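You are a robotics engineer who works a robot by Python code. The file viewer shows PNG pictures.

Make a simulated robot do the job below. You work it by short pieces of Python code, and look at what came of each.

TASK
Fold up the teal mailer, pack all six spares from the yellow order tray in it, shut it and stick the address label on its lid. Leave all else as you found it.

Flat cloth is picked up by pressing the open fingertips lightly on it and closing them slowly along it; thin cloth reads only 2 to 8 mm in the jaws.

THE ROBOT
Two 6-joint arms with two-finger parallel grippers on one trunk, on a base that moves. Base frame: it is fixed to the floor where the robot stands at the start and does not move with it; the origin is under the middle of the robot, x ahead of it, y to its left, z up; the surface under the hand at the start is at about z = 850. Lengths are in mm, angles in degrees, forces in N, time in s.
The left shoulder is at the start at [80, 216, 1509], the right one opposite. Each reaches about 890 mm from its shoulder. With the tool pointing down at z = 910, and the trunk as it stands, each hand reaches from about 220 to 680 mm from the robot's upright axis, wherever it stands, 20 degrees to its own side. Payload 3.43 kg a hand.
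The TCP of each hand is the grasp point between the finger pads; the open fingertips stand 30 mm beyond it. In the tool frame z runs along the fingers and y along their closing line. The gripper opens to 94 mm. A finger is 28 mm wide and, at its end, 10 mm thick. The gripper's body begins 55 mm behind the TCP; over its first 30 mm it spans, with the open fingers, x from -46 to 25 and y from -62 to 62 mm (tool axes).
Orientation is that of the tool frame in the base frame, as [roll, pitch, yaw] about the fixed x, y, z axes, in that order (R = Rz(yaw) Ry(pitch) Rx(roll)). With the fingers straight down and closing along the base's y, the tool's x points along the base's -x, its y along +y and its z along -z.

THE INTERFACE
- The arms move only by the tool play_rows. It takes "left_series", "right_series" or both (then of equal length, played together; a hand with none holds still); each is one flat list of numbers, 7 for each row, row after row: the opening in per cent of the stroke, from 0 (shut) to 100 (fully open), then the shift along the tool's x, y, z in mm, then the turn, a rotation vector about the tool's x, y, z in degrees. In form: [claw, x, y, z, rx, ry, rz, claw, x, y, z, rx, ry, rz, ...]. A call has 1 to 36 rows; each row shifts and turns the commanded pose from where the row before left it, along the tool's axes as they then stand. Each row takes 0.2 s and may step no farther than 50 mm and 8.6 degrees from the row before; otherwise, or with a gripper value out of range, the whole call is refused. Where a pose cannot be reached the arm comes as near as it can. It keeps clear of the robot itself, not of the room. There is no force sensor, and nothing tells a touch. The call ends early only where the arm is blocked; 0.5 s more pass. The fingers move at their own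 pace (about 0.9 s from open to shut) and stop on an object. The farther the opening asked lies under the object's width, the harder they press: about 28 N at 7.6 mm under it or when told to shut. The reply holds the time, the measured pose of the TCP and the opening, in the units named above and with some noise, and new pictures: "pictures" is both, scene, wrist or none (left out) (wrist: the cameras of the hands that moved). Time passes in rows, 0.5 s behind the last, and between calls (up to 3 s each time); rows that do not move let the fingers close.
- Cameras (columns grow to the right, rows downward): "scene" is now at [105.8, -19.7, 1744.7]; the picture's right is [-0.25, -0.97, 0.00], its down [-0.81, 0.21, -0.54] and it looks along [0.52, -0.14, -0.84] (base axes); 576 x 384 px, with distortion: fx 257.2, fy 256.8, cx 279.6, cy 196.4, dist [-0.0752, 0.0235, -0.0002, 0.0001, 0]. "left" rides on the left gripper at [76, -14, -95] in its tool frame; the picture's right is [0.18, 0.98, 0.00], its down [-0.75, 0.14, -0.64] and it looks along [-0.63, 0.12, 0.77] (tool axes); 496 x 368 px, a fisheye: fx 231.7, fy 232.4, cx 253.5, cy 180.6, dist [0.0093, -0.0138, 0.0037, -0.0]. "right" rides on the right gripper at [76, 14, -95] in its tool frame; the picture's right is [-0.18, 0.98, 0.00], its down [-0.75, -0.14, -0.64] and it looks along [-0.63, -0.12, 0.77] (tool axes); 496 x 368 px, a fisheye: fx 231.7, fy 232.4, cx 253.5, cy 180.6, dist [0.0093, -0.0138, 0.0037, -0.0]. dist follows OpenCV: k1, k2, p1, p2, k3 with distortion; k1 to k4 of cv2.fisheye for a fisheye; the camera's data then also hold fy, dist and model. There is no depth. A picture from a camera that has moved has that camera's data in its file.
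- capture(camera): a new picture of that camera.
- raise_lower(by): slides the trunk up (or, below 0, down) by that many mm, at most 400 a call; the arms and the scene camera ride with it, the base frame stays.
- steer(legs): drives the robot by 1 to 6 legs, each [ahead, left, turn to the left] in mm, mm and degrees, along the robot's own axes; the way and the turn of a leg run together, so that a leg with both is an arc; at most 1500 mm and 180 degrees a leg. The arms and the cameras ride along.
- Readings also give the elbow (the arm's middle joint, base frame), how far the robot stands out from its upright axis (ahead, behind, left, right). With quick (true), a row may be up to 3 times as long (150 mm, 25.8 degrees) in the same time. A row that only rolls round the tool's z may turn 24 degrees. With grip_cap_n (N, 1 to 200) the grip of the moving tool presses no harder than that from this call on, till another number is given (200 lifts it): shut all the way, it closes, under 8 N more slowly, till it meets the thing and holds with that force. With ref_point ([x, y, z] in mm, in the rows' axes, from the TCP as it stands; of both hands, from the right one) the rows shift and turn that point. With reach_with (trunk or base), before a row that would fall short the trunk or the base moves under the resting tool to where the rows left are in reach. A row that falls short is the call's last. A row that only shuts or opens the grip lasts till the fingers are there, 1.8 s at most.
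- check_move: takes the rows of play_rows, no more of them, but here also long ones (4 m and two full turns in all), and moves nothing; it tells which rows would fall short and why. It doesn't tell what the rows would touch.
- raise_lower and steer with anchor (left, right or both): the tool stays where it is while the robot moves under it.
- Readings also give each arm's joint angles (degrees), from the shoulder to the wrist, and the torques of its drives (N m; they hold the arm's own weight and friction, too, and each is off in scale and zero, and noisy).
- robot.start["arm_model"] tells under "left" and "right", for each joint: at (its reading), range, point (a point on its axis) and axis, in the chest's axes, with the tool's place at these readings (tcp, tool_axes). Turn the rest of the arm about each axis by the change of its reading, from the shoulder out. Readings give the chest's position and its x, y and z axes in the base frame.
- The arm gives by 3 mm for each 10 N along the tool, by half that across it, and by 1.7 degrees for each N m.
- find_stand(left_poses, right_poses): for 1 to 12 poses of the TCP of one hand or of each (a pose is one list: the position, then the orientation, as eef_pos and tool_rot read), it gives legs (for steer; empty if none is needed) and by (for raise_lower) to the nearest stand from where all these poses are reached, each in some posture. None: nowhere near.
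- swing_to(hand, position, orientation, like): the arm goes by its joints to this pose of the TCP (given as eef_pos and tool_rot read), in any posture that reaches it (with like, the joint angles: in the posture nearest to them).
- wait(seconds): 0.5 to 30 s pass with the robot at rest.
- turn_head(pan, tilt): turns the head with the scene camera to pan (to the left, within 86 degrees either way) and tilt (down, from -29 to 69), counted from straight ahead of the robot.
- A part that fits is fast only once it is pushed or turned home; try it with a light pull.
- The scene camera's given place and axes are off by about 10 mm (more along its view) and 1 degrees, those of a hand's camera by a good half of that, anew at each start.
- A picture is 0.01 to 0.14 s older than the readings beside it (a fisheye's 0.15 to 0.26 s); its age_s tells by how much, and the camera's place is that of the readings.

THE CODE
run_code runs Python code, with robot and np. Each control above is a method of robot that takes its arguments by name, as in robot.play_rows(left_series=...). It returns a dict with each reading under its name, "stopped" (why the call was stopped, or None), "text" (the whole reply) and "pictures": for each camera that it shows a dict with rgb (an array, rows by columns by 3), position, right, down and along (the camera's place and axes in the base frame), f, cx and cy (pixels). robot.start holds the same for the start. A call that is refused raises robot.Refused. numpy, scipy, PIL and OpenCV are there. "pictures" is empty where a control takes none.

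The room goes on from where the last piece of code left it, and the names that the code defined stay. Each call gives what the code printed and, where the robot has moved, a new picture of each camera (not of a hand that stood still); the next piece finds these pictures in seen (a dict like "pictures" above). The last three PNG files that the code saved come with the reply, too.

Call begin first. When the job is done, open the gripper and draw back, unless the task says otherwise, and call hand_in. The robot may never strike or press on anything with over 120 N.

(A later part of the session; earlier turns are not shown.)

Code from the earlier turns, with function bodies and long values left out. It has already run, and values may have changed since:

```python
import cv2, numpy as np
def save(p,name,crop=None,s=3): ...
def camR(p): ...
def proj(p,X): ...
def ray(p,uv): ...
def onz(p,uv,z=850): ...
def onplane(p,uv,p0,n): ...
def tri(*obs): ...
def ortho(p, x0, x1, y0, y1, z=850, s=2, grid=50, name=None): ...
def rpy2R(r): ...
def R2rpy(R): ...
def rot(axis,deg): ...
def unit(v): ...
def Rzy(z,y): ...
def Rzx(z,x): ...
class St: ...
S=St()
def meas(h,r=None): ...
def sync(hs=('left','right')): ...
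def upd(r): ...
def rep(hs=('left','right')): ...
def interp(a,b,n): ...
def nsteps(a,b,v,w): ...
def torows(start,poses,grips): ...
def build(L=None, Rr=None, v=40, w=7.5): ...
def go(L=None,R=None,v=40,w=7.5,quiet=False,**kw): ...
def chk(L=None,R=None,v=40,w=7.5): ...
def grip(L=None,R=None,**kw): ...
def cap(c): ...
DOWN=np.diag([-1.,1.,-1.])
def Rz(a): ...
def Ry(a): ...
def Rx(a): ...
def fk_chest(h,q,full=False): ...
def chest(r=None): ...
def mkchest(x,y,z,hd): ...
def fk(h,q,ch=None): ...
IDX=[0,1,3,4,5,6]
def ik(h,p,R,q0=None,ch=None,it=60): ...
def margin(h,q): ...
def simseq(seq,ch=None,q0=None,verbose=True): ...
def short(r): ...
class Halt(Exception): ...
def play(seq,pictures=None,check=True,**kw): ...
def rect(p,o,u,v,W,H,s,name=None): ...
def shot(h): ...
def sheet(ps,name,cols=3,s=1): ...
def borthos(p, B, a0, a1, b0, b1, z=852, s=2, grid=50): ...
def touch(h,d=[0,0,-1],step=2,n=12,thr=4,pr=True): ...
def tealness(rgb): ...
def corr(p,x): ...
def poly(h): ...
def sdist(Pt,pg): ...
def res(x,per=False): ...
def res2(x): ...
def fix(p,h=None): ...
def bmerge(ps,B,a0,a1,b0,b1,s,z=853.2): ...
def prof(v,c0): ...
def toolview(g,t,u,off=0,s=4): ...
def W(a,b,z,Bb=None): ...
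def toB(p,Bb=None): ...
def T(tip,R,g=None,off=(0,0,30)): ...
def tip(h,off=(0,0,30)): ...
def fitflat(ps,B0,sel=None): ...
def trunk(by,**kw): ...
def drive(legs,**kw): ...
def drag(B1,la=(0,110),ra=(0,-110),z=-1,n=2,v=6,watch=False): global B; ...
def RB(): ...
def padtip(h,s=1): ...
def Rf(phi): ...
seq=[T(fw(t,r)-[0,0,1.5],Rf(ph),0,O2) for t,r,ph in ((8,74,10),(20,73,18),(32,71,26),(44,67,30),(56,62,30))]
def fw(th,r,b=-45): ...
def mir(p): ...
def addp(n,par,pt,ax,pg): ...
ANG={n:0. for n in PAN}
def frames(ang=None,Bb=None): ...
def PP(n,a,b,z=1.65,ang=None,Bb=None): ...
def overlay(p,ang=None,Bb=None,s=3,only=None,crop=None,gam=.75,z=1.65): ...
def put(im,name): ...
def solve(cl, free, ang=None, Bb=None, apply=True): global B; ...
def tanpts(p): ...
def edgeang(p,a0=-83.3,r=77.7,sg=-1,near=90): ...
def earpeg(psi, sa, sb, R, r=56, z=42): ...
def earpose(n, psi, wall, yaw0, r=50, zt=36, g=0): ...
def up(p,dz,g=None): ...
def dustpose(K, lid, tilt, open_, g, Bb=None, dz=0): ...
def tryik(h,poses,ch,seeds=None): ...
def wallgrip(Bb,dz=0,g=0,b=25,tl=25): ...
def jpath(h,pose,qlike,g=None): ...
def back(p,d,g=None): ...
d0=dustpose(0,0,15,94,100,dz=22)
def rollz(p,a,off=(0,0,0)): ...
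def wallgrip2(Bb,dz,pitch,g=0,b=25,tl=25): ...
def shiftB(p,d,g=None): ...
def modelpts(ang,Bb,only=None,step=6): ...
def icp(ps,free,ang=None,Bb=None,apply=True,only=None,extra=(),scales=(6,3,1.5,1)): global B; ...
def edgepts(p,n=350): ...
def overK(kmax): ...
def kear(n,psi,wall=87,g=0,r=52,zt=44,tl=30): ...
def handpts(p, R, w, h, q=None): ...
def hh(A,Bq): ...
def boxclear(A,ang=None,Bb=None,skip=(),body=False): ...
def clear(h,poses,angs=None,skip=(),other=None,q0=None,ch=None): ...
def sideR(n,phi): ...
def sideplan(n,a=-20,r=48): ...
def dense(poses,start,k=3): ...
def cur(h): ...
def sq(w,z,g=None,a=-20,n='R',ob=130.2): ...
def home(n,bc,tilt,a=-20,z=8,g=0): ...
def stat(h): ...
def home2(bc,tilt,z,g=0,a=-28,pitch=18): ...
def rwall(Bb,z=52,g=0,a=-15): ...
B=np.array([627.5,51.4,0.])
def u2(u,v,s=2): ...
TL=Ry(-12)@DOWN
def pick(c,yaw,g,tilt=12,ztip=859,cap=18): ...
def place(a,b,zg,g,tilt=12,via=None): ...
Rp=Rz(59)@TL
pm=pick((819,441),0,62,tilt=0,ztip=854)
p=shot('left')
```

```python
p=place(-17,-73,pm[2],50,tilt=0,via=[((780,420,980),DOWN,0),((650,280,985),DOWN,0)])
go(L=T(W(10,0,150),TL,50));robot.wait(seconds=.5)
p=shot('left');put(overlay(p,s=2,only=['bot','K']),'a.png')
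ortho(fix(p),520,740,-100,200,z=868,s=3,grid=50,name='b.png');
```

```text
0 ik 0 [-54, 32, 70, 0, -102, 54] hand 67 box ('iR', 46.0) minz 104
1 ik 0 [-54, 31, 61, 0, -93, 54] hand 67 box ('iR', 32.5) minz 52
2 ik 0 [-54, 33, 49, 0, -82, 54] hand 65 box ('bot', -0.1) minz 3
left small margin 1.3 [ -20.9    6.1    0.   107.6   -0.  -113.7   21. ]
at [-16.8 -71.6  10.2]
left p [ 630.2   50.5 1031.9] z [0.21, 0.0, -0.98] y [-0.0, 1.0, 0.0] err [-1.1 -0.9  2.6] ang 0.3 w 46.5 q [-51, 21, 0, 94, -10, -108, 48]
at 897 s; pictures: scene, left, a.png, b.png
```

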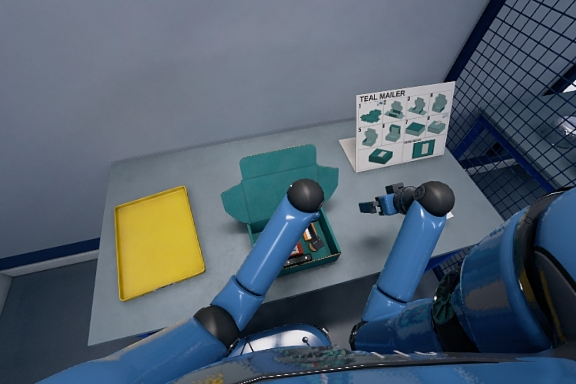

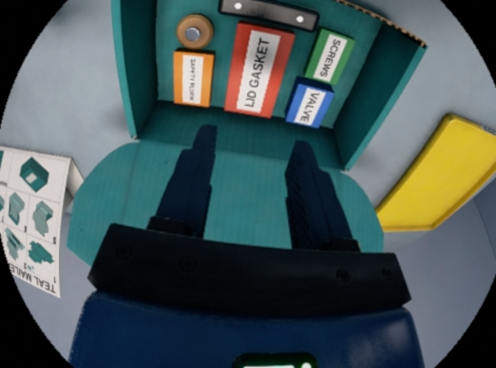

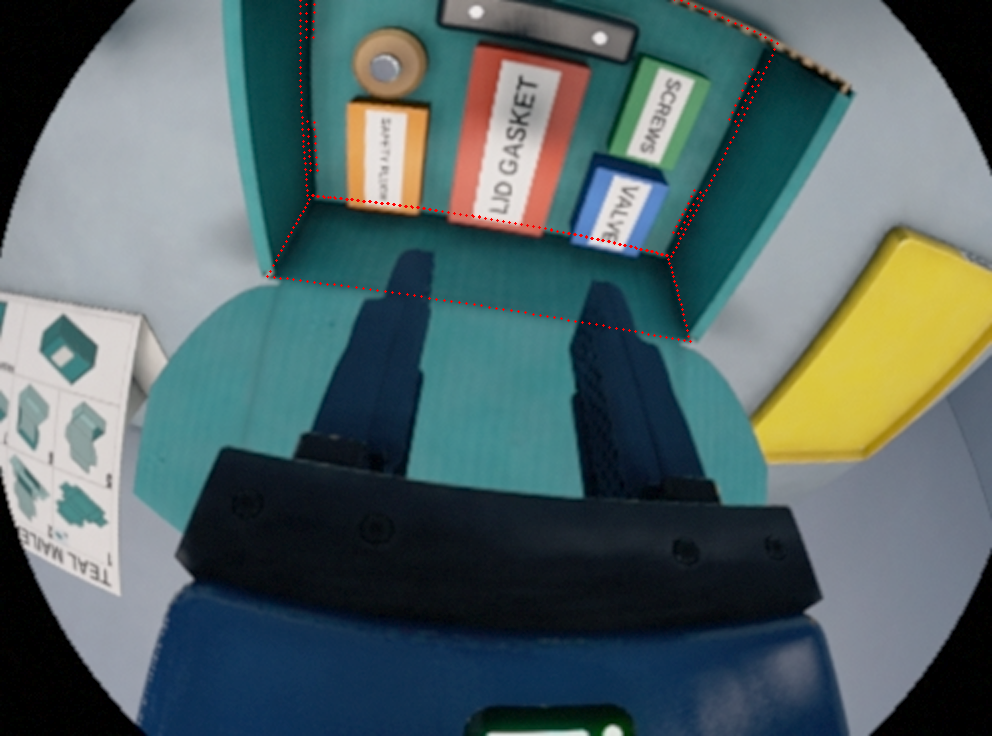

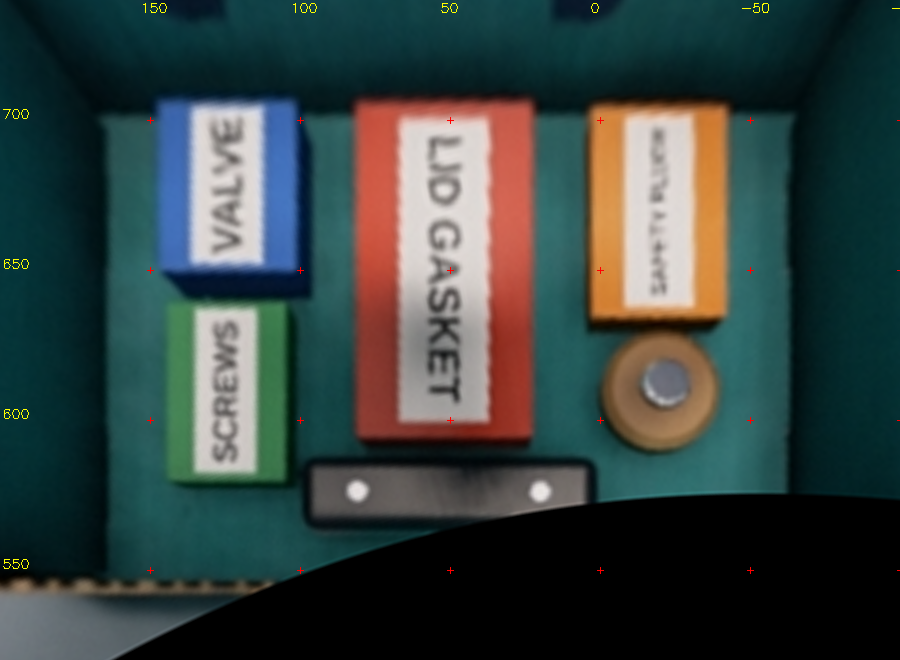

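```python
def tuckpose(th,g,sx=1,d=42,b=87,side=1,ang=None,phi=0):
    a={**(ang or {}),'tuck':th};Rf,t=frames(a)['tuck']
    z=Rf@np.array([-np.sin(np.radians(phi)),-side*np.cos(np.radians(phi)),0]);x=Rf@np.array([sx,0,0.])
    return T(PP('tuck',324.8+d,side*b,1.65,a),Rzx(z,x),g)
def dpose(n,th,g,phi=25,sx=1,s=102,dep=25,ang=None):
    sb=1 if n=='L' else -1
    a={**(ang or {}),'d'+n:th};Rf,t=frames(a)['d'+n]
    z=Rf@np.array([-np.sin(np.radians(phi)),-sb*np.cos(np.radians(phi)),0]);x=Rf@np.array([sx,0,0.])
    return T(PP('d'+n,161.3+s,sb*(185-dep),1.65,a),Rzx(z,x),g)
def scan(h,poses,ch,seeds):
    best=None
    for q in seeds:
        q=np.array(q,float);mm=999;qs=[]
        for p,R,g in poses:
            q,e=ik(h,p,R,q,ch,it=100);qs.append(q)
            if e>1: mm=-e;break
            mm=min(mm,margin(h,q))
        if best is None or mm>best[0]: best=(mm,qs)
    return best
c0=chest()[0]
seedsL=[[0,20,0,80,0,-90,0],[0,20,0,80,-80,-80,0],[0,20,0,80,80,-80,0],[0,20,0,80,-80,-80,120],[0,20,0,80,80,-80,-120],[0,20,0,80,80,-80,120],[0,20,0,80,-80,-80,-120]]
for zc in (1452,1505):
  ch=mkchest(c0[0],c0[1],zc,-.3)
  for sx in (1,-1):
    m,qs=scan('left',[tuckpose(t,0,sx) for t in range(0,106,15)],ch,seedsL);print('tuck',zc,sx,round(m),np.round(qs[0])[IDX],np.round(qs[-1])[IDX])
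for h,n in (('left','L'),('right','R')):
 for zc in (1452,1505):
  ch=mkchest(c0[0],c0[1],zc,-.3)
  for phi in (0,20,40):
   for sx in (1,-1):
    m,qs=scan(h,[dpose(n,t,0,phi,sx) for t in range(0,136,15)],ch,seedsL);print(n,zc,phi,sx,round(m),len(qs),np.round(qs[0])[IDX],np.round(qs[-1])[IDX])
```

```text
tuck 1452 1 30 [ -5.  24.  70.  90. -85. 116.] [ -5.  14.  79.  90. -84.  10.]
tuck 1452 -1 30 [ -5.  24.  70. -90.  85. 116.] [ -5.  14.  79. -90.  84.  10.]
tuck 1505 1 30 [ -5.  25.  59.  91. -85. 106.] [ -5.  15.  67.  91. -84.  -1.]
tuck 1505 -1 30 [ -5.  25.  59. -89.  85. 106.] [ -5.  15.  67. -89.  84.  -1.]
L 1452 0 1 -20 5 [  4.  19.  60.  89. -94. 101.] [-25. -15. 116.  13. -30. 172.]
L 1452 0 -1 11 10 [  4.  19.  60.  89. -94. -79.] [ -58.   29.   58.  -73. -104.   82.]
L 1452 20 1 -26 5 [  2.  22.  69.  71. -99. 111.] [-23.  -7. 121.  12. -64. 172.]
L 1452 20 -1 6 10 [  2.  22.  69.  71. -99. -69.] [ -54.   31.   68.  -56. -109.   74.]
L 1452 40 1 -31 5 [  -2.   27.   73.   55. -108.  117.] [-22.   6. 117.  12. -93. 172.]
L 1452 40 -1 -4 10 [  -2.   27.   73.   55. -108.  -63.] [ -47.   34.   72.  -38. -115.   72.]
L 1505 0 1 -211 6 [  4.  25.  40.  88. -93.  87.] [-40. -13. 106. -43. -34. 172.]
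L 1505 0 -1 15 10 [  4.  25.  40.  88. -93. -93.] [ -58.   33.   41.  -71. -100.   94.]
L 1505 20 1 -18 5 [  2.  24.  56.  70. -96. 101.] [-23.  -9. 113.  14. -54. 172.]
L 1505 20 -1 11 10 [  2.  24.  56.  70. -96. -79.] [ -54.   31.   57.  -54. -104.   83.]
L 1505 40 1 -24 5 [  -2.   27.   64.   53. -102.  109.] [-22.   3. 110.  12. -83. 172.]
L 1505 40 -1 6 10 [  -2.   27.   64.   53. -102.  -71.] [ -47.   33.   64.  -36. -109.   78.]
R 1452 0 1 -23 1 [  35.   52.    2.   67. -113.   70.] [  35.   52.    2.   67. -113.   70.]
R 1452 0 -1 -21 1 [  36.   41.   25.   73. -115.  -97.] [  36.   41.   25.   73. -115.  -97.]
R 1452 20 1 -17 1 [  32.   48.   22.   55. -115.   78.] [  32.   48.   22.   55. -115.   78.]
R 1452 20 -1 -18 1 [  32.   48.   23.   55. -115. -102.] [  32.   48.   23.   55. -115. -102.]
R 1452 40 1 -48 1 [  28.   42.   48.   43. -115.   86.] [  28.   42.   48.   43. -115.   86.]
R 1452 40 -1 -48 1 [  28.   42.   48.   43. -115.  -94.] [  28.   42.   48.   43. -115.  -94.]
R 1505 0 1 -44 1 [  36.   37.   27.   70. -115.   80.] [  36.   37.   27.   70. -115.   80.]
R 1505 0 -1 -45 1 [  36.   38.   25. -110.  115.   78.] [  36.   38.   25. -110.  115.   78.]
R 1505 20 1 -21 1 [  33.   43.   27.   53. -115.   76.] [  33.   43.   27.   53. -115.   76.]
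R 1505 20 -1 -24 1 [  32.   50.   11.   50. -111. -112.] [  32.   50.   11.   50. -111. -112.]
R 1505 40 1 -6 2 [  28.   46.   29.   38. -114.   76.] [  30.   30.   62.   43. -115.   96.]
R 1505 40 -1 -6 2 [  28.   46.   29.   38. -114. -104.] [  30.   30.   62.   43. -115.  -84.]
at 897 s; pictures: none, as the robot has not moved
```

```python
pr_=rwall(B);print(toB(pr_[0]),np.round(pr_[1],2))
p0=tuckpose(0,40);pre=(p0[0]+np.array([0,110,0]),p0[1],40)
m,qs=scan('left',[pre,p0],chest(),[[ -5,24,0,70,90,-85,116]]);print(m,qs)
pathL=[((600,230,1060),Ry(-25)@DOWN,40),((640,330,1080),Ry(-25)@DOWN,40)]
go(L=pathL,quiet=True)
jp=jpath('left',pre,qs[0],40)
print(len(jp));clear('left',jp[::2])
```

```text
[ -15.  -124.8   82. ] [[-1.  0.  0.]
 [ 0.  1.  0.]
 [ 0.  0. -1.]]
17.3630488804382 [array([  7.8,  24.2,   0. ,  69.4,  90.5, -97.6, 115.6]), array([ -4.8,  23.7,   0. ,  70.2,  89.7, -85. , 115.9])]
q1 [  7.8  24.2   0.   69.4  90.5 -97.6 115.6] tip range [ 660.3  212.8 1001.9] [ 791.2  313.4 1120.1]
16
0 ik 0 [-17, -3, 131, -2, -106, 21] hand 322 box ('dL', 94.8) minz 180
1 ik 0 [-14, 1, 123, 10, -105, 34] hand 325 box ('dL', 61.4) minz 154
2 ik 0 [-10, 4, 114, 23, -104, 46] hand 330 box ('dL', 37.1) minz 140
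3 ik 0 [-7, 8, 106, 35, -103, 59] hand 335 box ('dL', 21.3) minz 137
4 ik 0 [-4, 12, 98, 47, -102, 72] hand 343 box ('dL', 8.1) minz 146
5 ik 0 [0, 15, 90, 60, -101, 84] hand 355 box ('dL', -3.6) minz 169
6 ik 0 [3, 19, 82, 72, -99, 97] hand 369 box ('dL', 2.0) minz 202
7 ik 0 [6, 22, 74, 84, -98, 109] hand 388 box ('dL', 39.1) minz 214
at 899 s; pictures: scene, left
```

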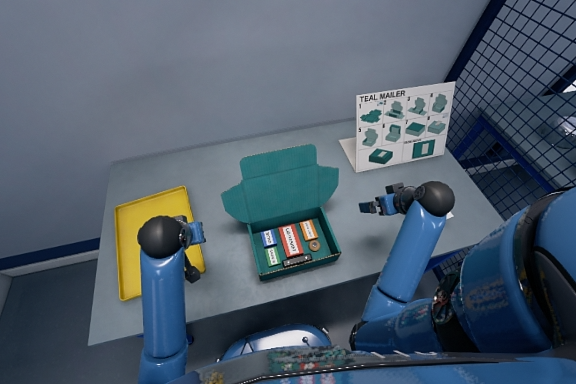

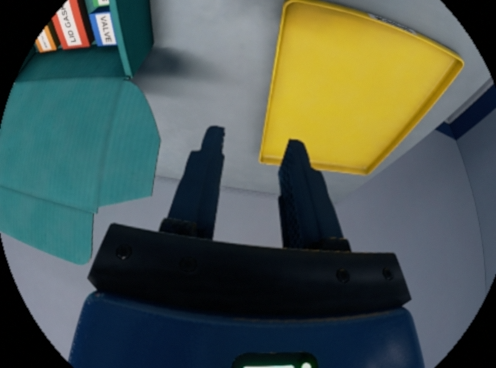

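```python
go(L=((680,440,1100),Ry(-25)@DOWN,40),quiet=True)
pre2=(p0[0]+np.array([0,150,0]),p0[1],40)
jp=jpath('left',pre2,qs[0],40);clear('left',jp[::3])
go(L=jp,quiet=True)
hp=rwall(B,z=52,g=40,a=-25)
go(L=(p0[0]+np.array([0,70,0]),p0[1],40),R=[(hp[0]+np.array([-10,-30,110]),Ry(-20)@DOWN,40)],v=25)
robot.wait(seconds=.6)
pl=shot('left');pr=shot('right');ps=shot('scene')
a_,b_=icp([pl,pr,ps],['x','y','yaw','lid','tuck','dL','dR'],apply=False)
put(overlay(pl,s=2),'a.png');put(overlay(pr,s=2),'b.png')
```

```text
q1 [  12.3   25.5    0.    67.3   90.6 -102.1  114.9] tip range [ 701.3  281.9 1029.2] [ 791.2  425.5 1120.1]
0 ik 0 [5, 3, 129, 6, -109, 3] hand 345 box ('dL', 169.1) minz 194
1 ik 0 [6, 7, 119, 20, -108, 22] hand 352 box ('dL', 122.9) minz 176
2 ik 0 [7, 10, 109, 35, -107, 40] hand 361 box ('dL', 83.9) minz 163
3 ik 0 [9, 14, 98, 49, -106, 59] hand 372 box ('dL', 56.5) minz 165
4 ik 0 [10, 18, 88, 63, -104, 78] hand 385 box ('dL', 45.9) minz 185
5 ik 0 [11, 22, 78, 77, -103, 96] hand 399 box ('dL', 51.2) minz 213
6 ik 0 [12, 25, 67, 91, -102, 115] hand 414 box ('dL', 80.3) minz 218
left p [ 792.8  238.  1121.2] z [0.0, -1.0, 0.0] y [-0.93, -0.0, 0.38] err [ 1.6 -0.4  1.1] ang 0.1 w 37.8 q [3, 24, 0, 70, 90, -93, 116]
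right p [ 591.4 -103.7 1040.1] z [0.35, 0.0, -0.94] y [0.0, 1.0, 0.0] err [-1.1 -0.3 -1.9] ang 0.4 w 37.4 q [21, -12, 0, 135, 8, -104, -18]
{'x': (627.9, 0.2), 'y': (51.6, 0.3), 'yaw': (-0.1, 0.1), 'lid': (-18.8, 0.1), 'tuck': (-4.8, 0.4), 'dL': (-0.5, 0.5), 'dR': (-4.7, 0.6)} med 0.78
at 911 s; pictures: scene, right, left, a.png, b.png
```

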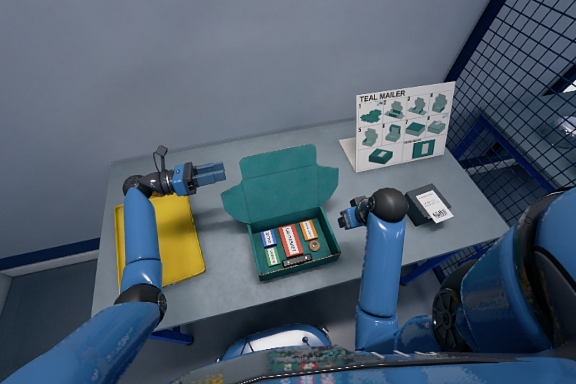

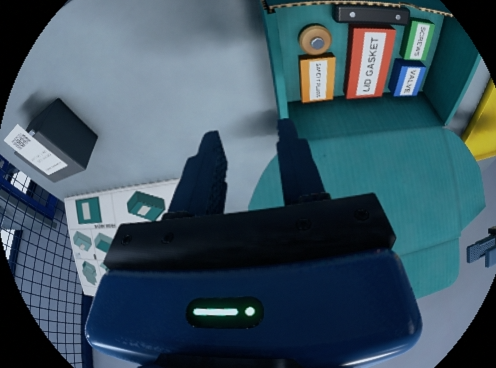

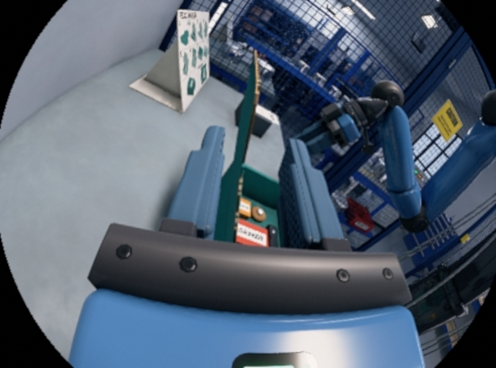

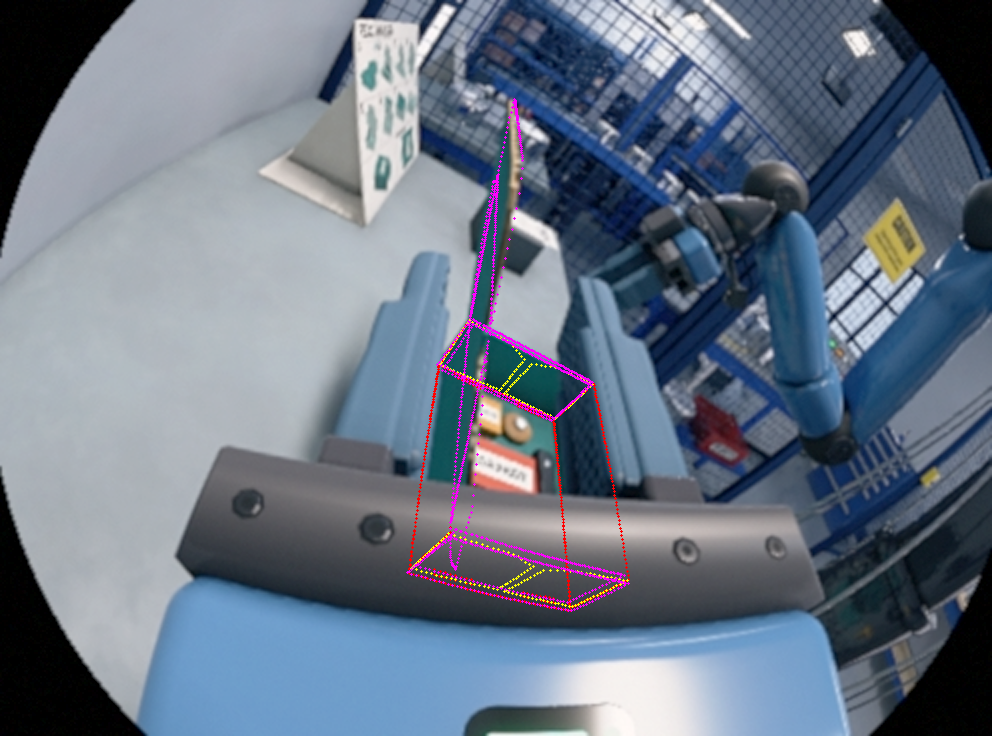

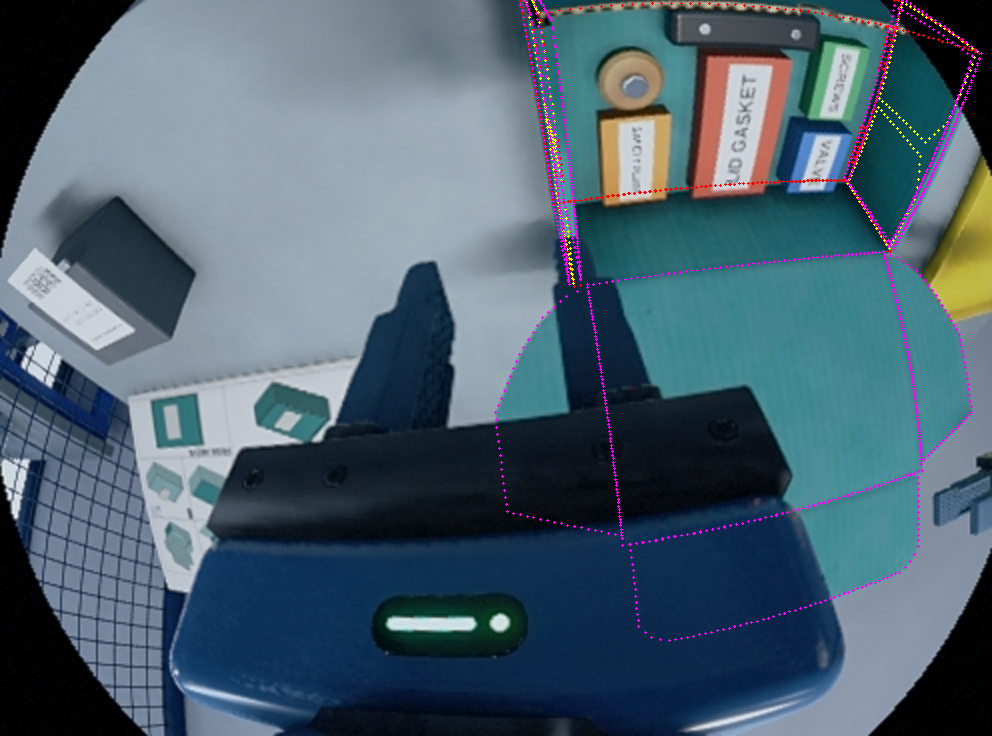

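```python
Rh_=RB()@Ry(-15)@DOWN
hp=T(W(-20,-124.8,54),Rh_,35)
print(chest()[0]);clear('right',[T(W(-35,-124.8,110),Rh_,35),hp])
clear('left',[tuckpose(t,0) for t in (0,30,60,90,104)],[{'tuck':t} for t in (0,30,60,90,104)],skip=('tuck',))
go(R=T(W(-32,-124.8,105),Rh_,35),v=30)
go(L=tuckpose(0,40),R=hp,v=15)
robot.wait(seconds=.5)
grip(R=0,grip_cap_n=15)
grip(L=0,grip_cap_n=200);upd(robot.wait(seconds=.5));rep()
pl=shot('left');ps=shot('scene');put(overlay(pl,s=2,only=['lid','tuck','K']),'a.png')
```

```text
[ 214.3  201.2 1452.3]
0 ik 0 [14, -15, 129, 4, -99, -13] hand 297 box ('iR', 30.0) minz 106
1 ik 0 [13, -15, 118, 3, -89, -13] hand 300 box ('iR', 10.8) minz 50
0 ik 0 [-5, 24, 70, 90, -85, 116] hand 271 box ('dL', 22.5) minz 218
1 ik 0 [-5, 20, 77, 89, -85, 88] hand 258 box ('dL', 17.8) minz 221
2 ik 0 [-5, 16, 80, 89, -85, 59] hand 243 box ('dL', 12.5) minz 212
3 ik 0 [-5, 14, 80, 90, -84, 26] hand 234 box ('dL', 8.1) minz 194
4 ik 0 [-5, 14, 79, 90, -84, 11] hand 234 box ('dL', 4.4) minz 185
right p [590.1 -73.4 984. ] z [0.26, -0.0, -0.96] y [0.0, 1.0, -0.0] err [2.4 0.  0. ] ang 0.4 w 32.5 q [14, -15, 0, 128, 4, -98, -13]
left p [ 791.2  168.4 1117.9] z [0.0, -1.0, 0.0] y [-0.93, -0.0, 0.38] err [ 0.   0.  -2.2] ang 0.1 w 37.8 q [-5, 24, 0, 70, 90, -85, 116]
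right p [600.2 -72.1 933. ] z [0.26, -0.0, -0.96] y [0.0, 1.0, -0.0] err [0.5 1.3 0. ] ang 0.4 w 32.5 q [13, -15, 0, 118, 3, -89, -13]
right p [601.3 -73.8 934.6] z [0.26, 0.0, -0.97] y [0.0, 1.0, 0.0] err [ 1.6 -0.4  1.6] ang 0.2 w 12.1 q [13, -15, 0, 118, 4, -89, -13]
left p [ 791.2  168.6 1117.7] z [-0.0, -1.0, 0.0] y [-0.93, 0.01, 0.37] err [ 0.   0.2 -2.4] ang 0.3 w 2.0 q [-5, 24, 0, 70, 90, -85, 116]
left p [ 791.2  168.6 1117.7] z [-0.01, -1.0, 0.0] y [-0.93, 0.01, 0.37] err [ 0.   0.2 -2.4] ang 0.4 w 2.0 q [-5, 24, 0, 70, 90, -85, 116]
right p [601.2 -73.8 934.6] z [0.26, 0.0, -0.97] y [0.0, 1.0, 0.0] err [ 1.5 -0.4  1.6] ang 0.2 w 12.0 q [13, -15, 0, 118, 4, -89, -13]
at 918 s; pictures: scene, right, left, a.png
```

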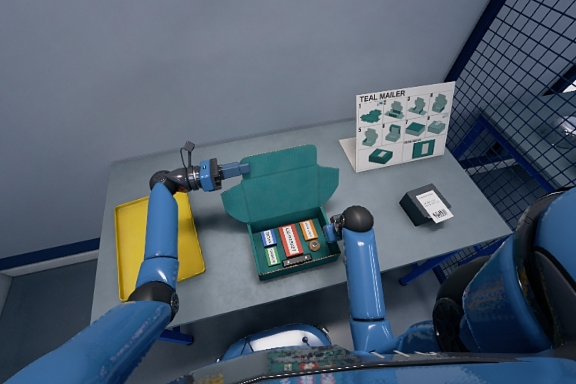

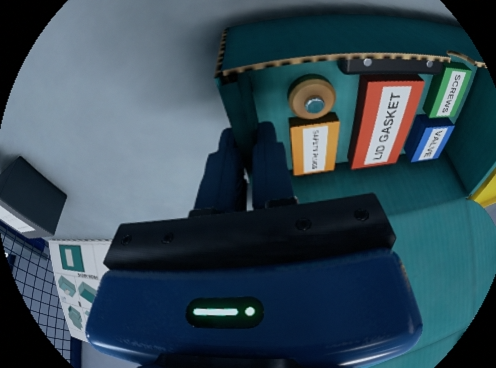

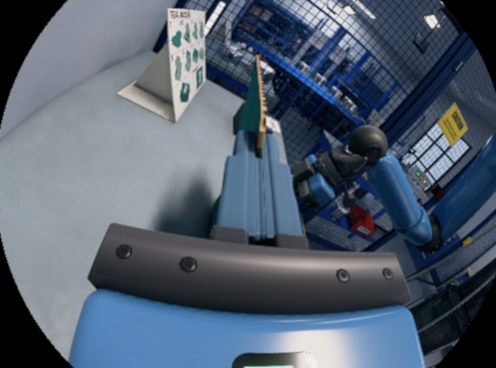

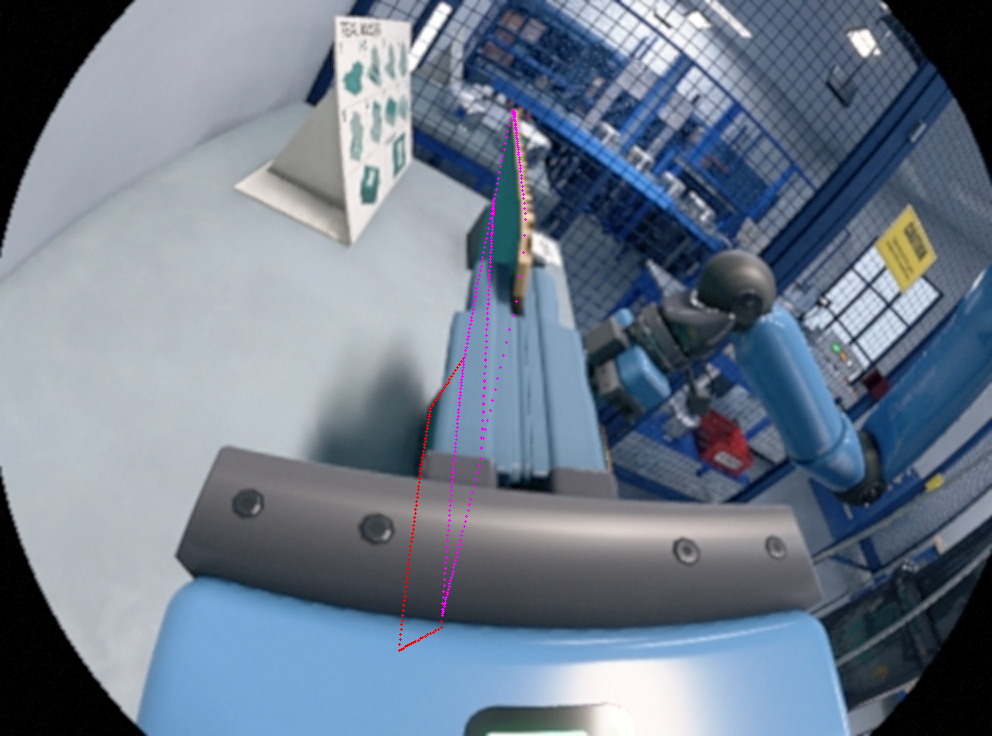

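```python
go(L=[tuckpose(t,0) for t in range(6,49,6)],v=15,w=6);upd(robot.wait(seconds=.5))
pl=shot('left');ps=shot('scene');put(overlay(pl,{'tuck':48},s=2,only=['lid','tuck','K']),'a.png');rep()
go(L=[tuckpose(t,0) for t in range(54,91,6)],v=15,w=6);upd(robot.wait(seconds=.5))
pl=shot('left');ps=shot('scene');put(overlay(pl,{'tuck':90},s=2,only=['lid','tuck','K','dL']),'b.png');put(overlay(ps,{'tuck':90},s=5,crop=(180,120,400,300)),'c.png');rep()
```

```text
left p [ 756.2  167.9 1119.6] z [-0.01, -1.0, 0.0] y [-0.9, 0.01, -0.43] err [-0.8 -0.5  0.7] ang 0.6 w 2.0 q [-5, 18, 0, 79, 90, -85, 71]
left p [ 756.3  167.9 1119.6] z [-0.01, -1.0, 0.0] y [-0.9, 0.0, -0.43] err [-0.7 -0.5  0.7] ang 0.7 w 2.0 q [-5, 18, 0, 79, 89, -85, 71]
right p [601.6 -73.5 934.8] z [0.26, 0.0, -0.97] y [0.0, 1.0, 0.0] err [ 1.9 -0.1  1.8] ang 0.2 w 11.7 q [13, -14, 0, 118, 4, -89, -13]
left p [ 736.2  167.1 1099.3] z [-0.01, -1.0, -0.0] y [-0.38, 0.01, -0.93] err [-0.3 -1.3  2.4] ang 0.7 w 2.0 q [-6, 15, 0, 80, 90, -85, 27]
left p [ 736.1  167.1 1099.3] z [-0.01, -1.0, -0.0] y [-0.38, 0.01, -0.93] err [-0.4 -1.3  2.4] ang 0.7 w 2.0 q [-6, 15, 0, 80, 90, -85, 27]
right p [601.2 -73.5 934.9] z [0.26, 0.0, -0.97] y [0.0, 1.0, 0.0] err [ 1.5 -0.1  1.9] ang 0.2 w 11.6 q [13, -15, 0, 118, 4, -89, -13]
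at 925 s; pictures: scene, left, a.png, b.png, c.png
```

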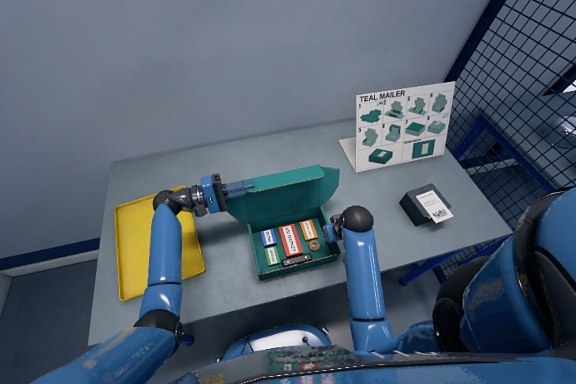

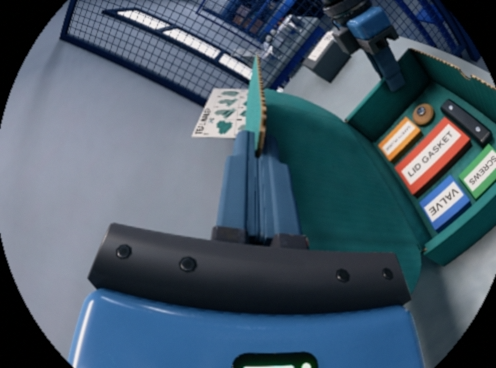

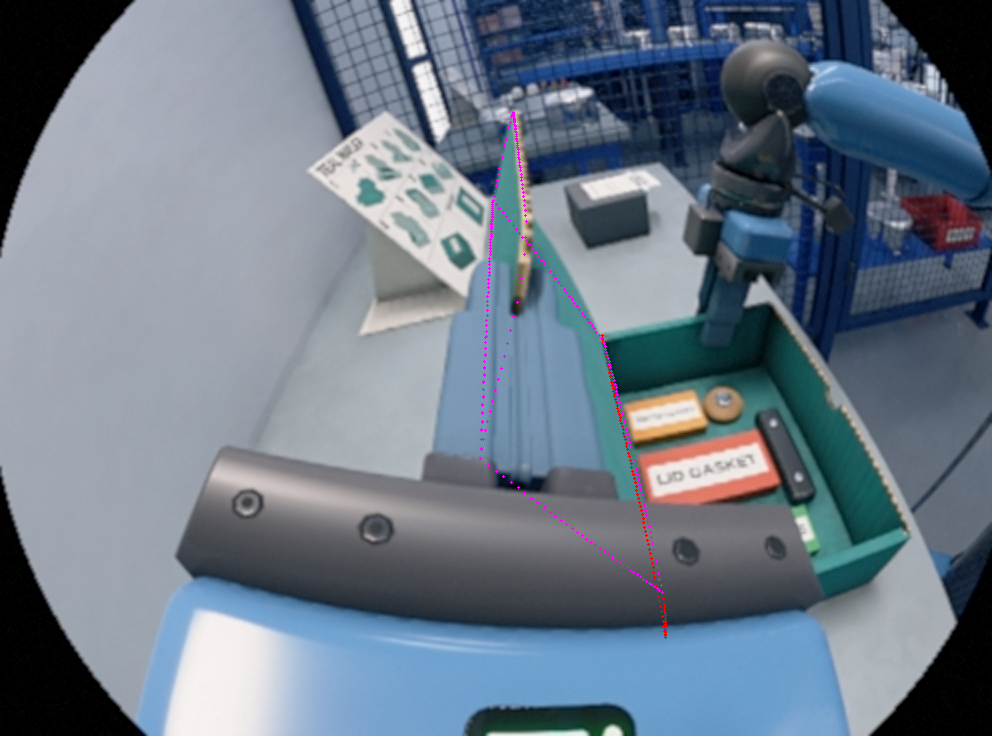

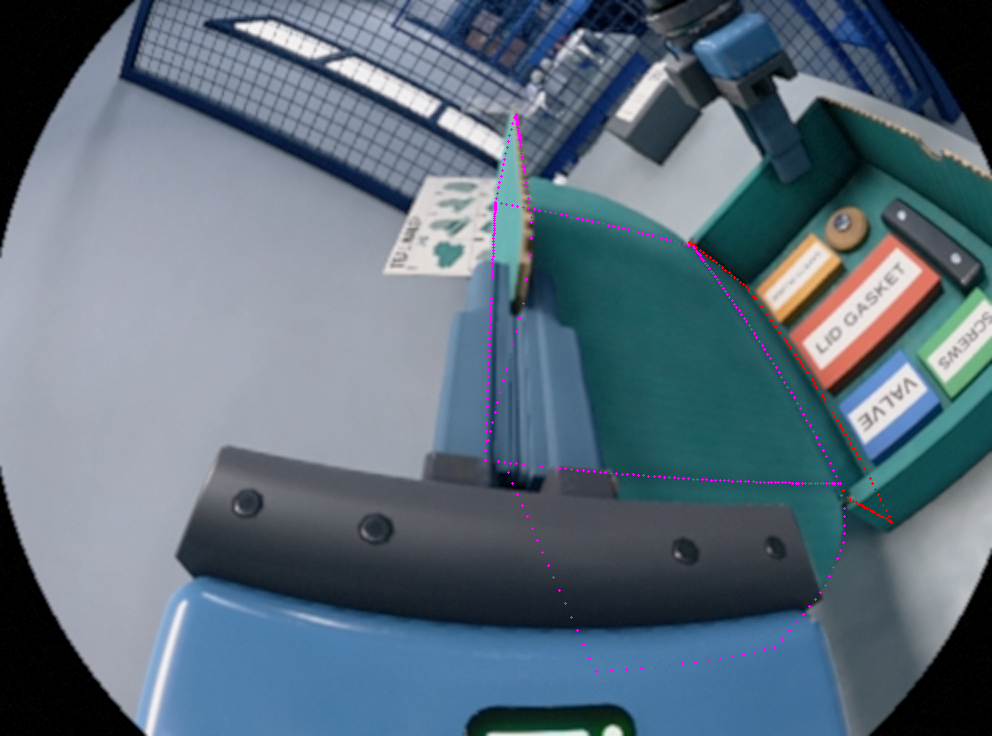

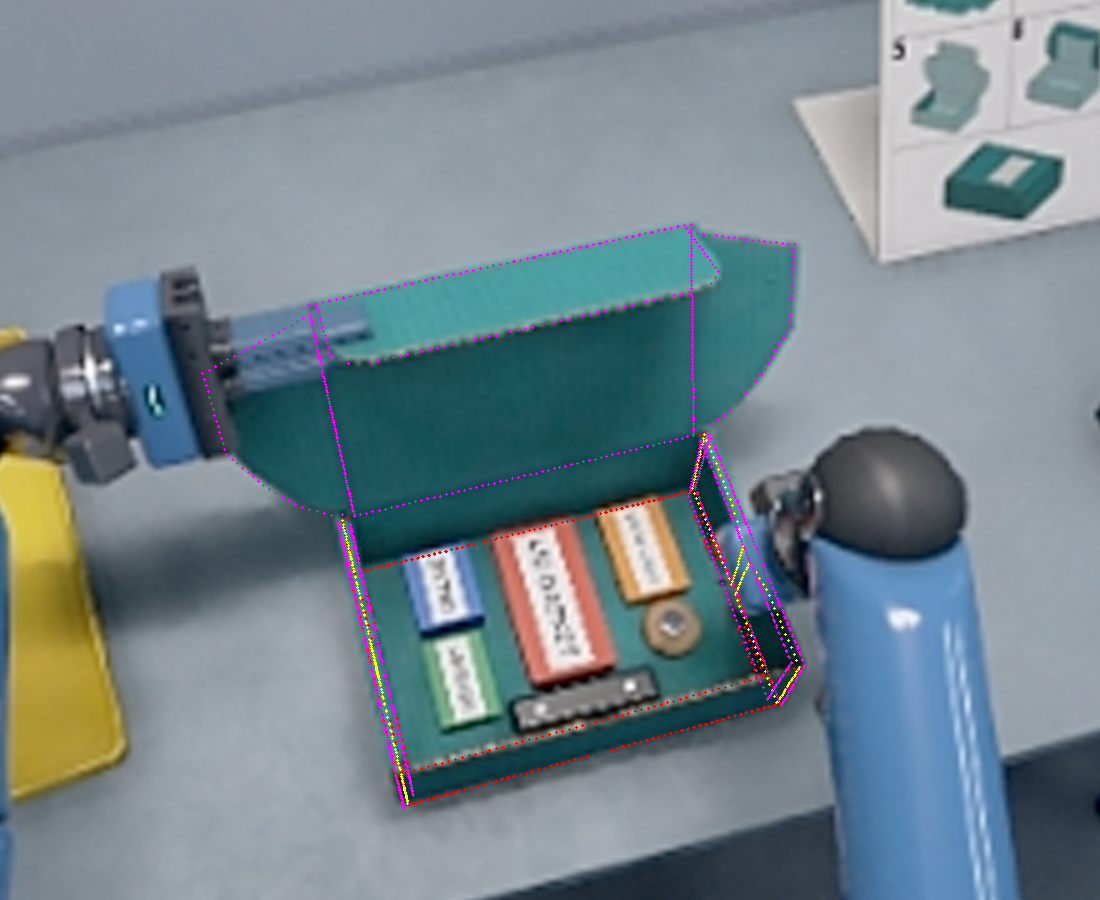

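```python
go(L=[tuckpose(t,0) for t in (94,98)],v=15,w=6,quiet=True);robot.wait(seconds=.5)
go(L=[tuckpose(t,0) for t in (92,86,80,74,69,65)],v=15,w=6,quiet=True);robot.wait(seconds=.5)
grip(L=30,quiet=True);upd(robot.wait(seconds=.5))
p1=tuckpose(65,30)
go(L=(p1[0]+np.array([0,120,0]),p1[1],30),v=25);robot.wait(seconds=.5)
pl=shot('left');ps=shot('scene');pr=shot('right')
a_,b_=icp([pl,pr,ps],['x','y','yaw','lid','tuck'],ang={'tuck':65},apply=False)
put(overlay(pl,a_,b_,s=2,only=['lid','tuck','K','dL']),'a.png');put(overlay(ps,a_,b_,s=5,crop=(180,120,400,300)),'c.png')
```

```text
left p [ 745.3  287.6 1112.4] z [0.0, -1.0, -0.0] y [-0.73, -0.0, -0.68] err [-1.5 -0.8  0.5] ang 0.3 w 27.9 q [10, 16, 0, 80, 91, -99, 53]
{'x': (629.1, 0.1), 'y': (54.4, 0.3), 'yaw': (-0.6, 0.1), 'lid': (-18.4, 0.2), 'tuck': (62.7, 0.5)} med 0.77
at 933 s; pictures: scene, left, a.png, c.png
```

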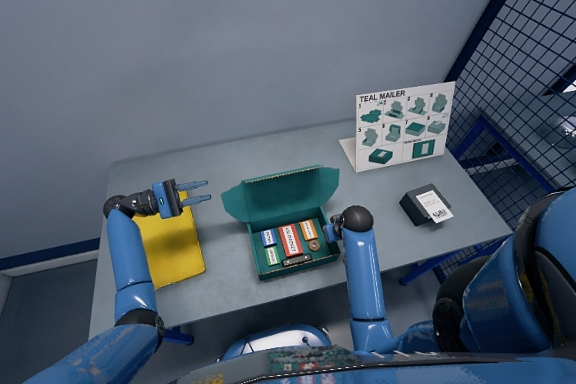

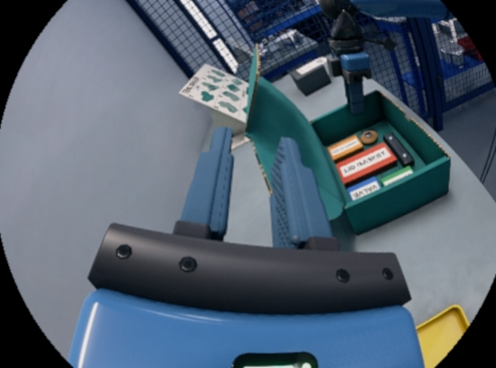

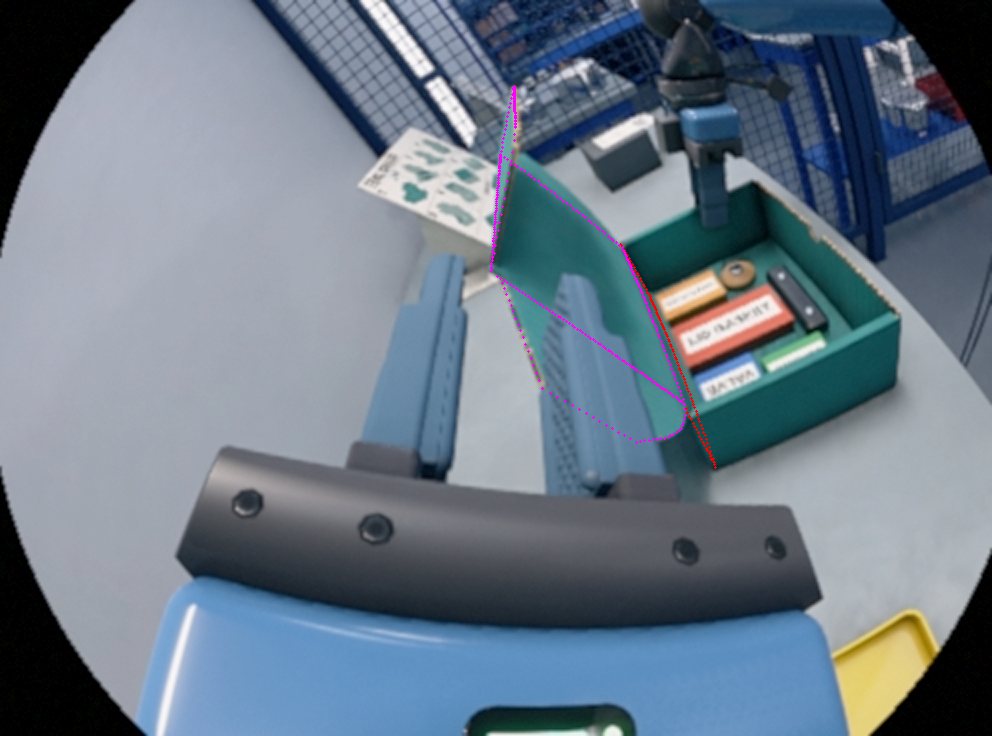

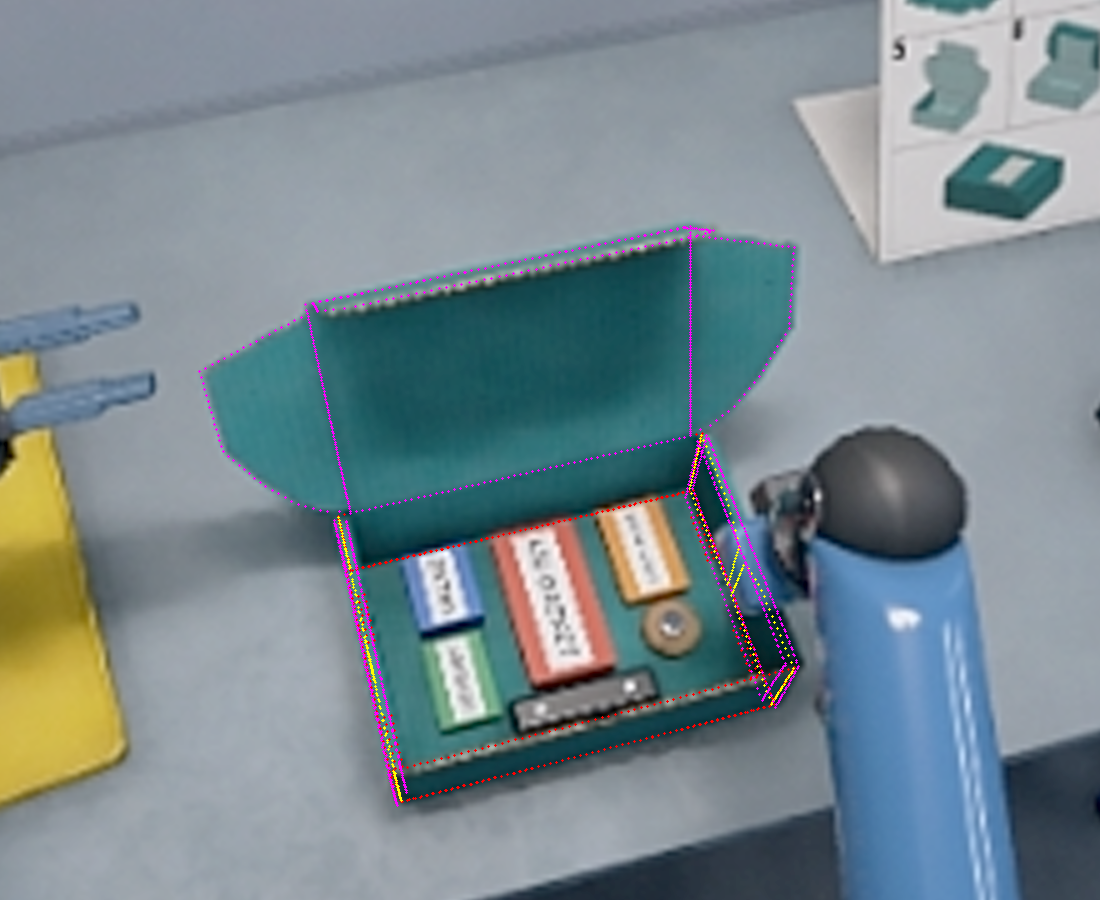

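```python
ANG.update(tuck=63,lid=-19);B=np.array([628,51.6,0.])
ths=[0,30,60,90,105,120,133]
for phi in (0,12):
    print('phi',phi)
    clear('left',[dpose('L',t,0,phi,-1) for t in ths],[{'dL':t} for t in ths],skip=('dL',),q0=[4,19,0,60,89,-94,-79])
for tl,a in ((40,-35),(50,-38)):
    Rk=RB()@Ry(-tl)@DOWN;hp2=T(W(a,-124.8,56),Rk,25)
    print('holder',tl);clear('right',[hp2])
    q,e=ik('right',hp2[0],hp2[1]);O=handpts(hp2[0],hp2[1],12,'right',q)
    clear('left',[dpose('L',t,0,5,-1) for t in ths],[{'dL':t} for t in ths],skip=('dL',),q0=[4,19,0,60,89,-94,-79],other=O)
```

```text
phi 0
0 ik 0 [4, 19, 59, 89, -94, -80] hand 272 box ('lid', 39.6) minz 83
1 ik 0 [-1, -4, 99, 76, -62, -60] hand 255 box ('lid', 39.6) minz 114
2 ik 0 [-25, -15, 116, 13, -29, -3] hand 219 box ('lid', 39.6) minz 136
3 ik 0 [-51, -6, 109, -56, -61, 60] hand 124 box ('lid', 39.3) minz 142
4 ik 0 [-57, 4, 98, -66, -79, 67] hand 56 box ('lid', 36.5) minz 138
5 ik 0 [-59, 16, 81, -72, -93, 73] hand -3 box ('lid', 30.7) minz 131
6 ik 0 [-58, 27, 61, -74, -102, 80] hand -39 box ('lid', 23.6) minz 121
phi 12
0 ik 0 [3, 21, 66, 78, -97, -73] hand 274 box ('lid', 37.7) minz 110
1 ik 0 [-2, -1, 103, 62, -71, -48] hand 256 box ('lid', 37.7) minz 144
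2 ik 0 [-23, -11, 120, 12, -50, -1] hand 223 box ('lid', 37.7) minz 167
3 ik 0 [-48, -2, 113, -41, -71, 47] hand 134 box ('lid', 37.4) minz 174
4 ik 0 [-54, 7, 102, -53, -86, 58] hand 68 box ('lid', 34.6) minz 170
5 ik 0 [-56, 18, 86, -61, -97, 66] hand 5 box ('lid', 29.0) minz 162
6 ik 0 [-56, 28, 67, -63, -106, 76] hand -37 box ('lid', 22.2) minz 152
holder 40
0 ik 0 [21, -31, 121, 17, -53, -27] hand 349 box ('iR', 6.1) minz 48
0 ik 0 [4, 20, 62, 85, -95, -77] hand 305 box ('lid', 38.8) minz 94
1 ik 0 [-1, -3, 101, 69, -66, -55] hand 286 box ('lid', 38.8) minz 126
2 ik 0 [-24, -14, 118, 13, -38, -2] hand 239 box ('lid', 38.8) minz 149
3 ik 0 [-50, -4, 111, -49, -65, 54] hand 152 box ('lid', 38.6) minz 155
4 ik 0 [-56, 5, 100, -60, -81, 63] hand 88 box ('lid', 35.7) minz 151
5 ik 0 [-58, 16, 83, -67, -95, 70] hand 43 box ('lid', 30.0) minz 143
6 ik 0 [-57, 27, 64, -69, -104, 78] hand 39 box ('lid', 23.0) minz 134
holder 50
0 ik 0 [26, -35, 118, 32, -40, -43] hand 361 box ('F', -1.6) minz 46
0 ik 0 [4, 20, 62, 85, -95, -77] hand 316 box ('lid', 38.8) minz 94
1 ik 0 [-1, -3, 101, 69, -66, -55] hand 297 box ('lid', 38.8) minz 126
2 ik 0 [-24, -14, 118, 13, -38, -2] hand 248 box ('lid', 38.8) minz 149
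3 ik 0 [-50, -4, 111, -49, -65, 54] hand 166 box ('lid', 38.6) minz 155
4 ik 0 [-56, 5, 100, -60, -81, 63] hand 111 box ('lid', 35.7) minz 151
5 ik 0 [-58, 16, 83, -67, -95, 70] hand 75 box ('lid', 30.0) minz 143
6 ik 0 [-57, 27, 64, -69, -104, 78] hand 67 box ('lid', 23.0) minz 134
at 933 s; pictures: none, as the robot has not moved
```

```python
Rk=RB()@Ry(-40)@DOWN;hp2=T(W(-28,-124.8,57),Rk,28)
grip(R=28,quiet=True)
chk(R=hp2)
go(R=hp2,v=15,w=5);robot.wait(seconds=.5);grip(R=0,grip_cap_n=15)
d0=dpose('L',0,35,8,-1);dpre=(d0[0]+np.array([0,70,0]),d0[1],35)
p1=S.cmd['left']
mid=(np.array([750,310,1080.]),p1[1],35)
seq=build([mid,dpre]);clear('left',seq['left'][::3])
```

```text
right hand would fall short: row 4 (row 4: the arm would meet the robot's body; short by 3.0 mm and 5.0 degrees; no clear posture reaches the last pose from here; it does with the base -71.0 mm ahead and 71.0 to the left; it does with the tool turned by [-11.0, 0.0, -10.0] degrees about the base axes; with reach_with the robot looks for a place from which the rows are in reach)
STOPPED: None ["right hand out of reach, approached as far as the arm can: row 5 (row 5: the arm would meet the robot's body; short by 4.0 mm and 5.0 degrees)"]
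right p [584.1 -74.6 930.6] z [0.57, 0.01, -0.82] y [-0.0, 1.0, 0.01] err [ 3.4 -1.4  0.6] ang 5.4 w 26.2 q [19, -27, 0, 121, 13, -62, -22]
Traceback (most recent call last):
  File "code129", line 4, in <module>
    go(R=hp2,v=15,w=5);robot.wait(seconds=.5);grip(R=0,grip_cap_n=15)
    ~~^^^^^^^^^^^^^^^^
Halt: stopped
at 935 s; pictures: scene, right
```

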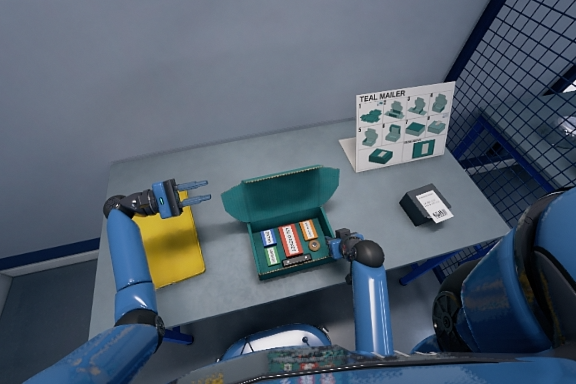

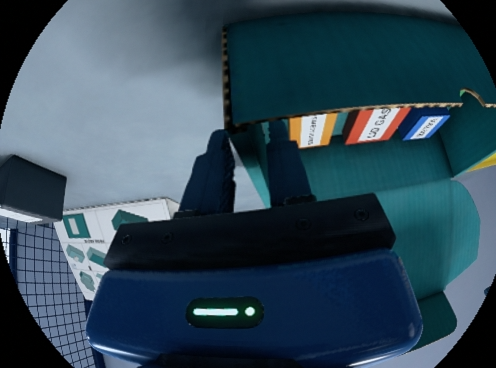

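```python
print(toB(tip('right')))
Rk=RB()@Ry(-34)@DOWN;hp2=T(W(-29,-124.8,57),Rk,28)
r=chk(R=hp2)
go(R=hp2,v=15,w=5);robot.wait(seconds=.5);grip(R=0,grip_cap_n=15)
clear('left',[dpose('L',t,0,8,-1) for t in ths],[{'dL':t} for t in ths],skip=('dL',),q0=[4,19,0,60,89,-94,-79])
d0=dpose('L',0,35,8,-1);dpre=(d0[0]+np.array([0,70,0]),d0[1],35)
p1=S.cmd['left']
mid=(np.array([750,310,1080.]),p1[1],35)
seq=build([mid,dpre]);clear('left',seq['left'][::3])
```

```text
[ -26.9 -126.    55.9]
every row is in reach
right p [582.8 -73.2 933.1] z [0.56, -0.01, -0.83] y [0.01, 1.0, -0.0] err [ 0.6 -0.   1.2] ang 0.6 w 26.2 q [18, -28, 0, 122, 11, -61, -20]
right p [584.6 -71.8 932.2] z [0.56, -0.01, -0.83] y [0.01, 1.0, -0.0] err [2.4 1.4 0.3] ang 0.5 w 13.4 q [18, -28, 0, 122, 11, -62, -20]
0 ik 0 [3, 20, 64, 82, -95, -75] hand 293 box ('lid', 38.3) minz 101
1 ik 0 [-1, -2, 102, 66, -68, -52] hand 274 box ('lid', 38.3) minz 134
2 ik 0 [-24, -13, 119, 12, -43, -2] hand 232 box ('lid', 38.3) minz 156
3 ik 0 [-49, -3, 112, -45, -68, 51] hand 144 box ('lid', 38.1) minz 163
4 ik 0 [-55, 6, 101, -57, -83, 60] hand 78 box ('lid', 35.3) minz 159
5 ik 0 [-57, 17, 85, -64, -96, 68] hand 28 box ('lid', 29.6) minz 151
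6 ik 0 [-57, 28, 66, -67, -104, 77] hand 18 box ('lid', 22.6) minz 141
0 ik 0 [12, 18, 71, 90, -102, 46] hand 349 box ('dL', 45.1) minz 178
1 ik 0 [12, 20, 68, 89, -104, 23] hand 348 box ('dL', 41.4) minz 168
2 ik 0 [12, 21, 65, 87, -105, -1] hand 350 box ('dL', 40.4) minz 162
3 ik 0 [12, 22, 63, 85, -105, -24] hand 352 box ('dL', 41.3) minz 152
4 ik 0 [12, 22, 62, 83, -105, -47] hand 347 box ('dL', 42.9) minz 139
5 ik 0 [12, 22, 61, 81, -104, -70] hand 345 box ('dL', 44.4) minz 109
at 938 s; pictures: scene, right
```

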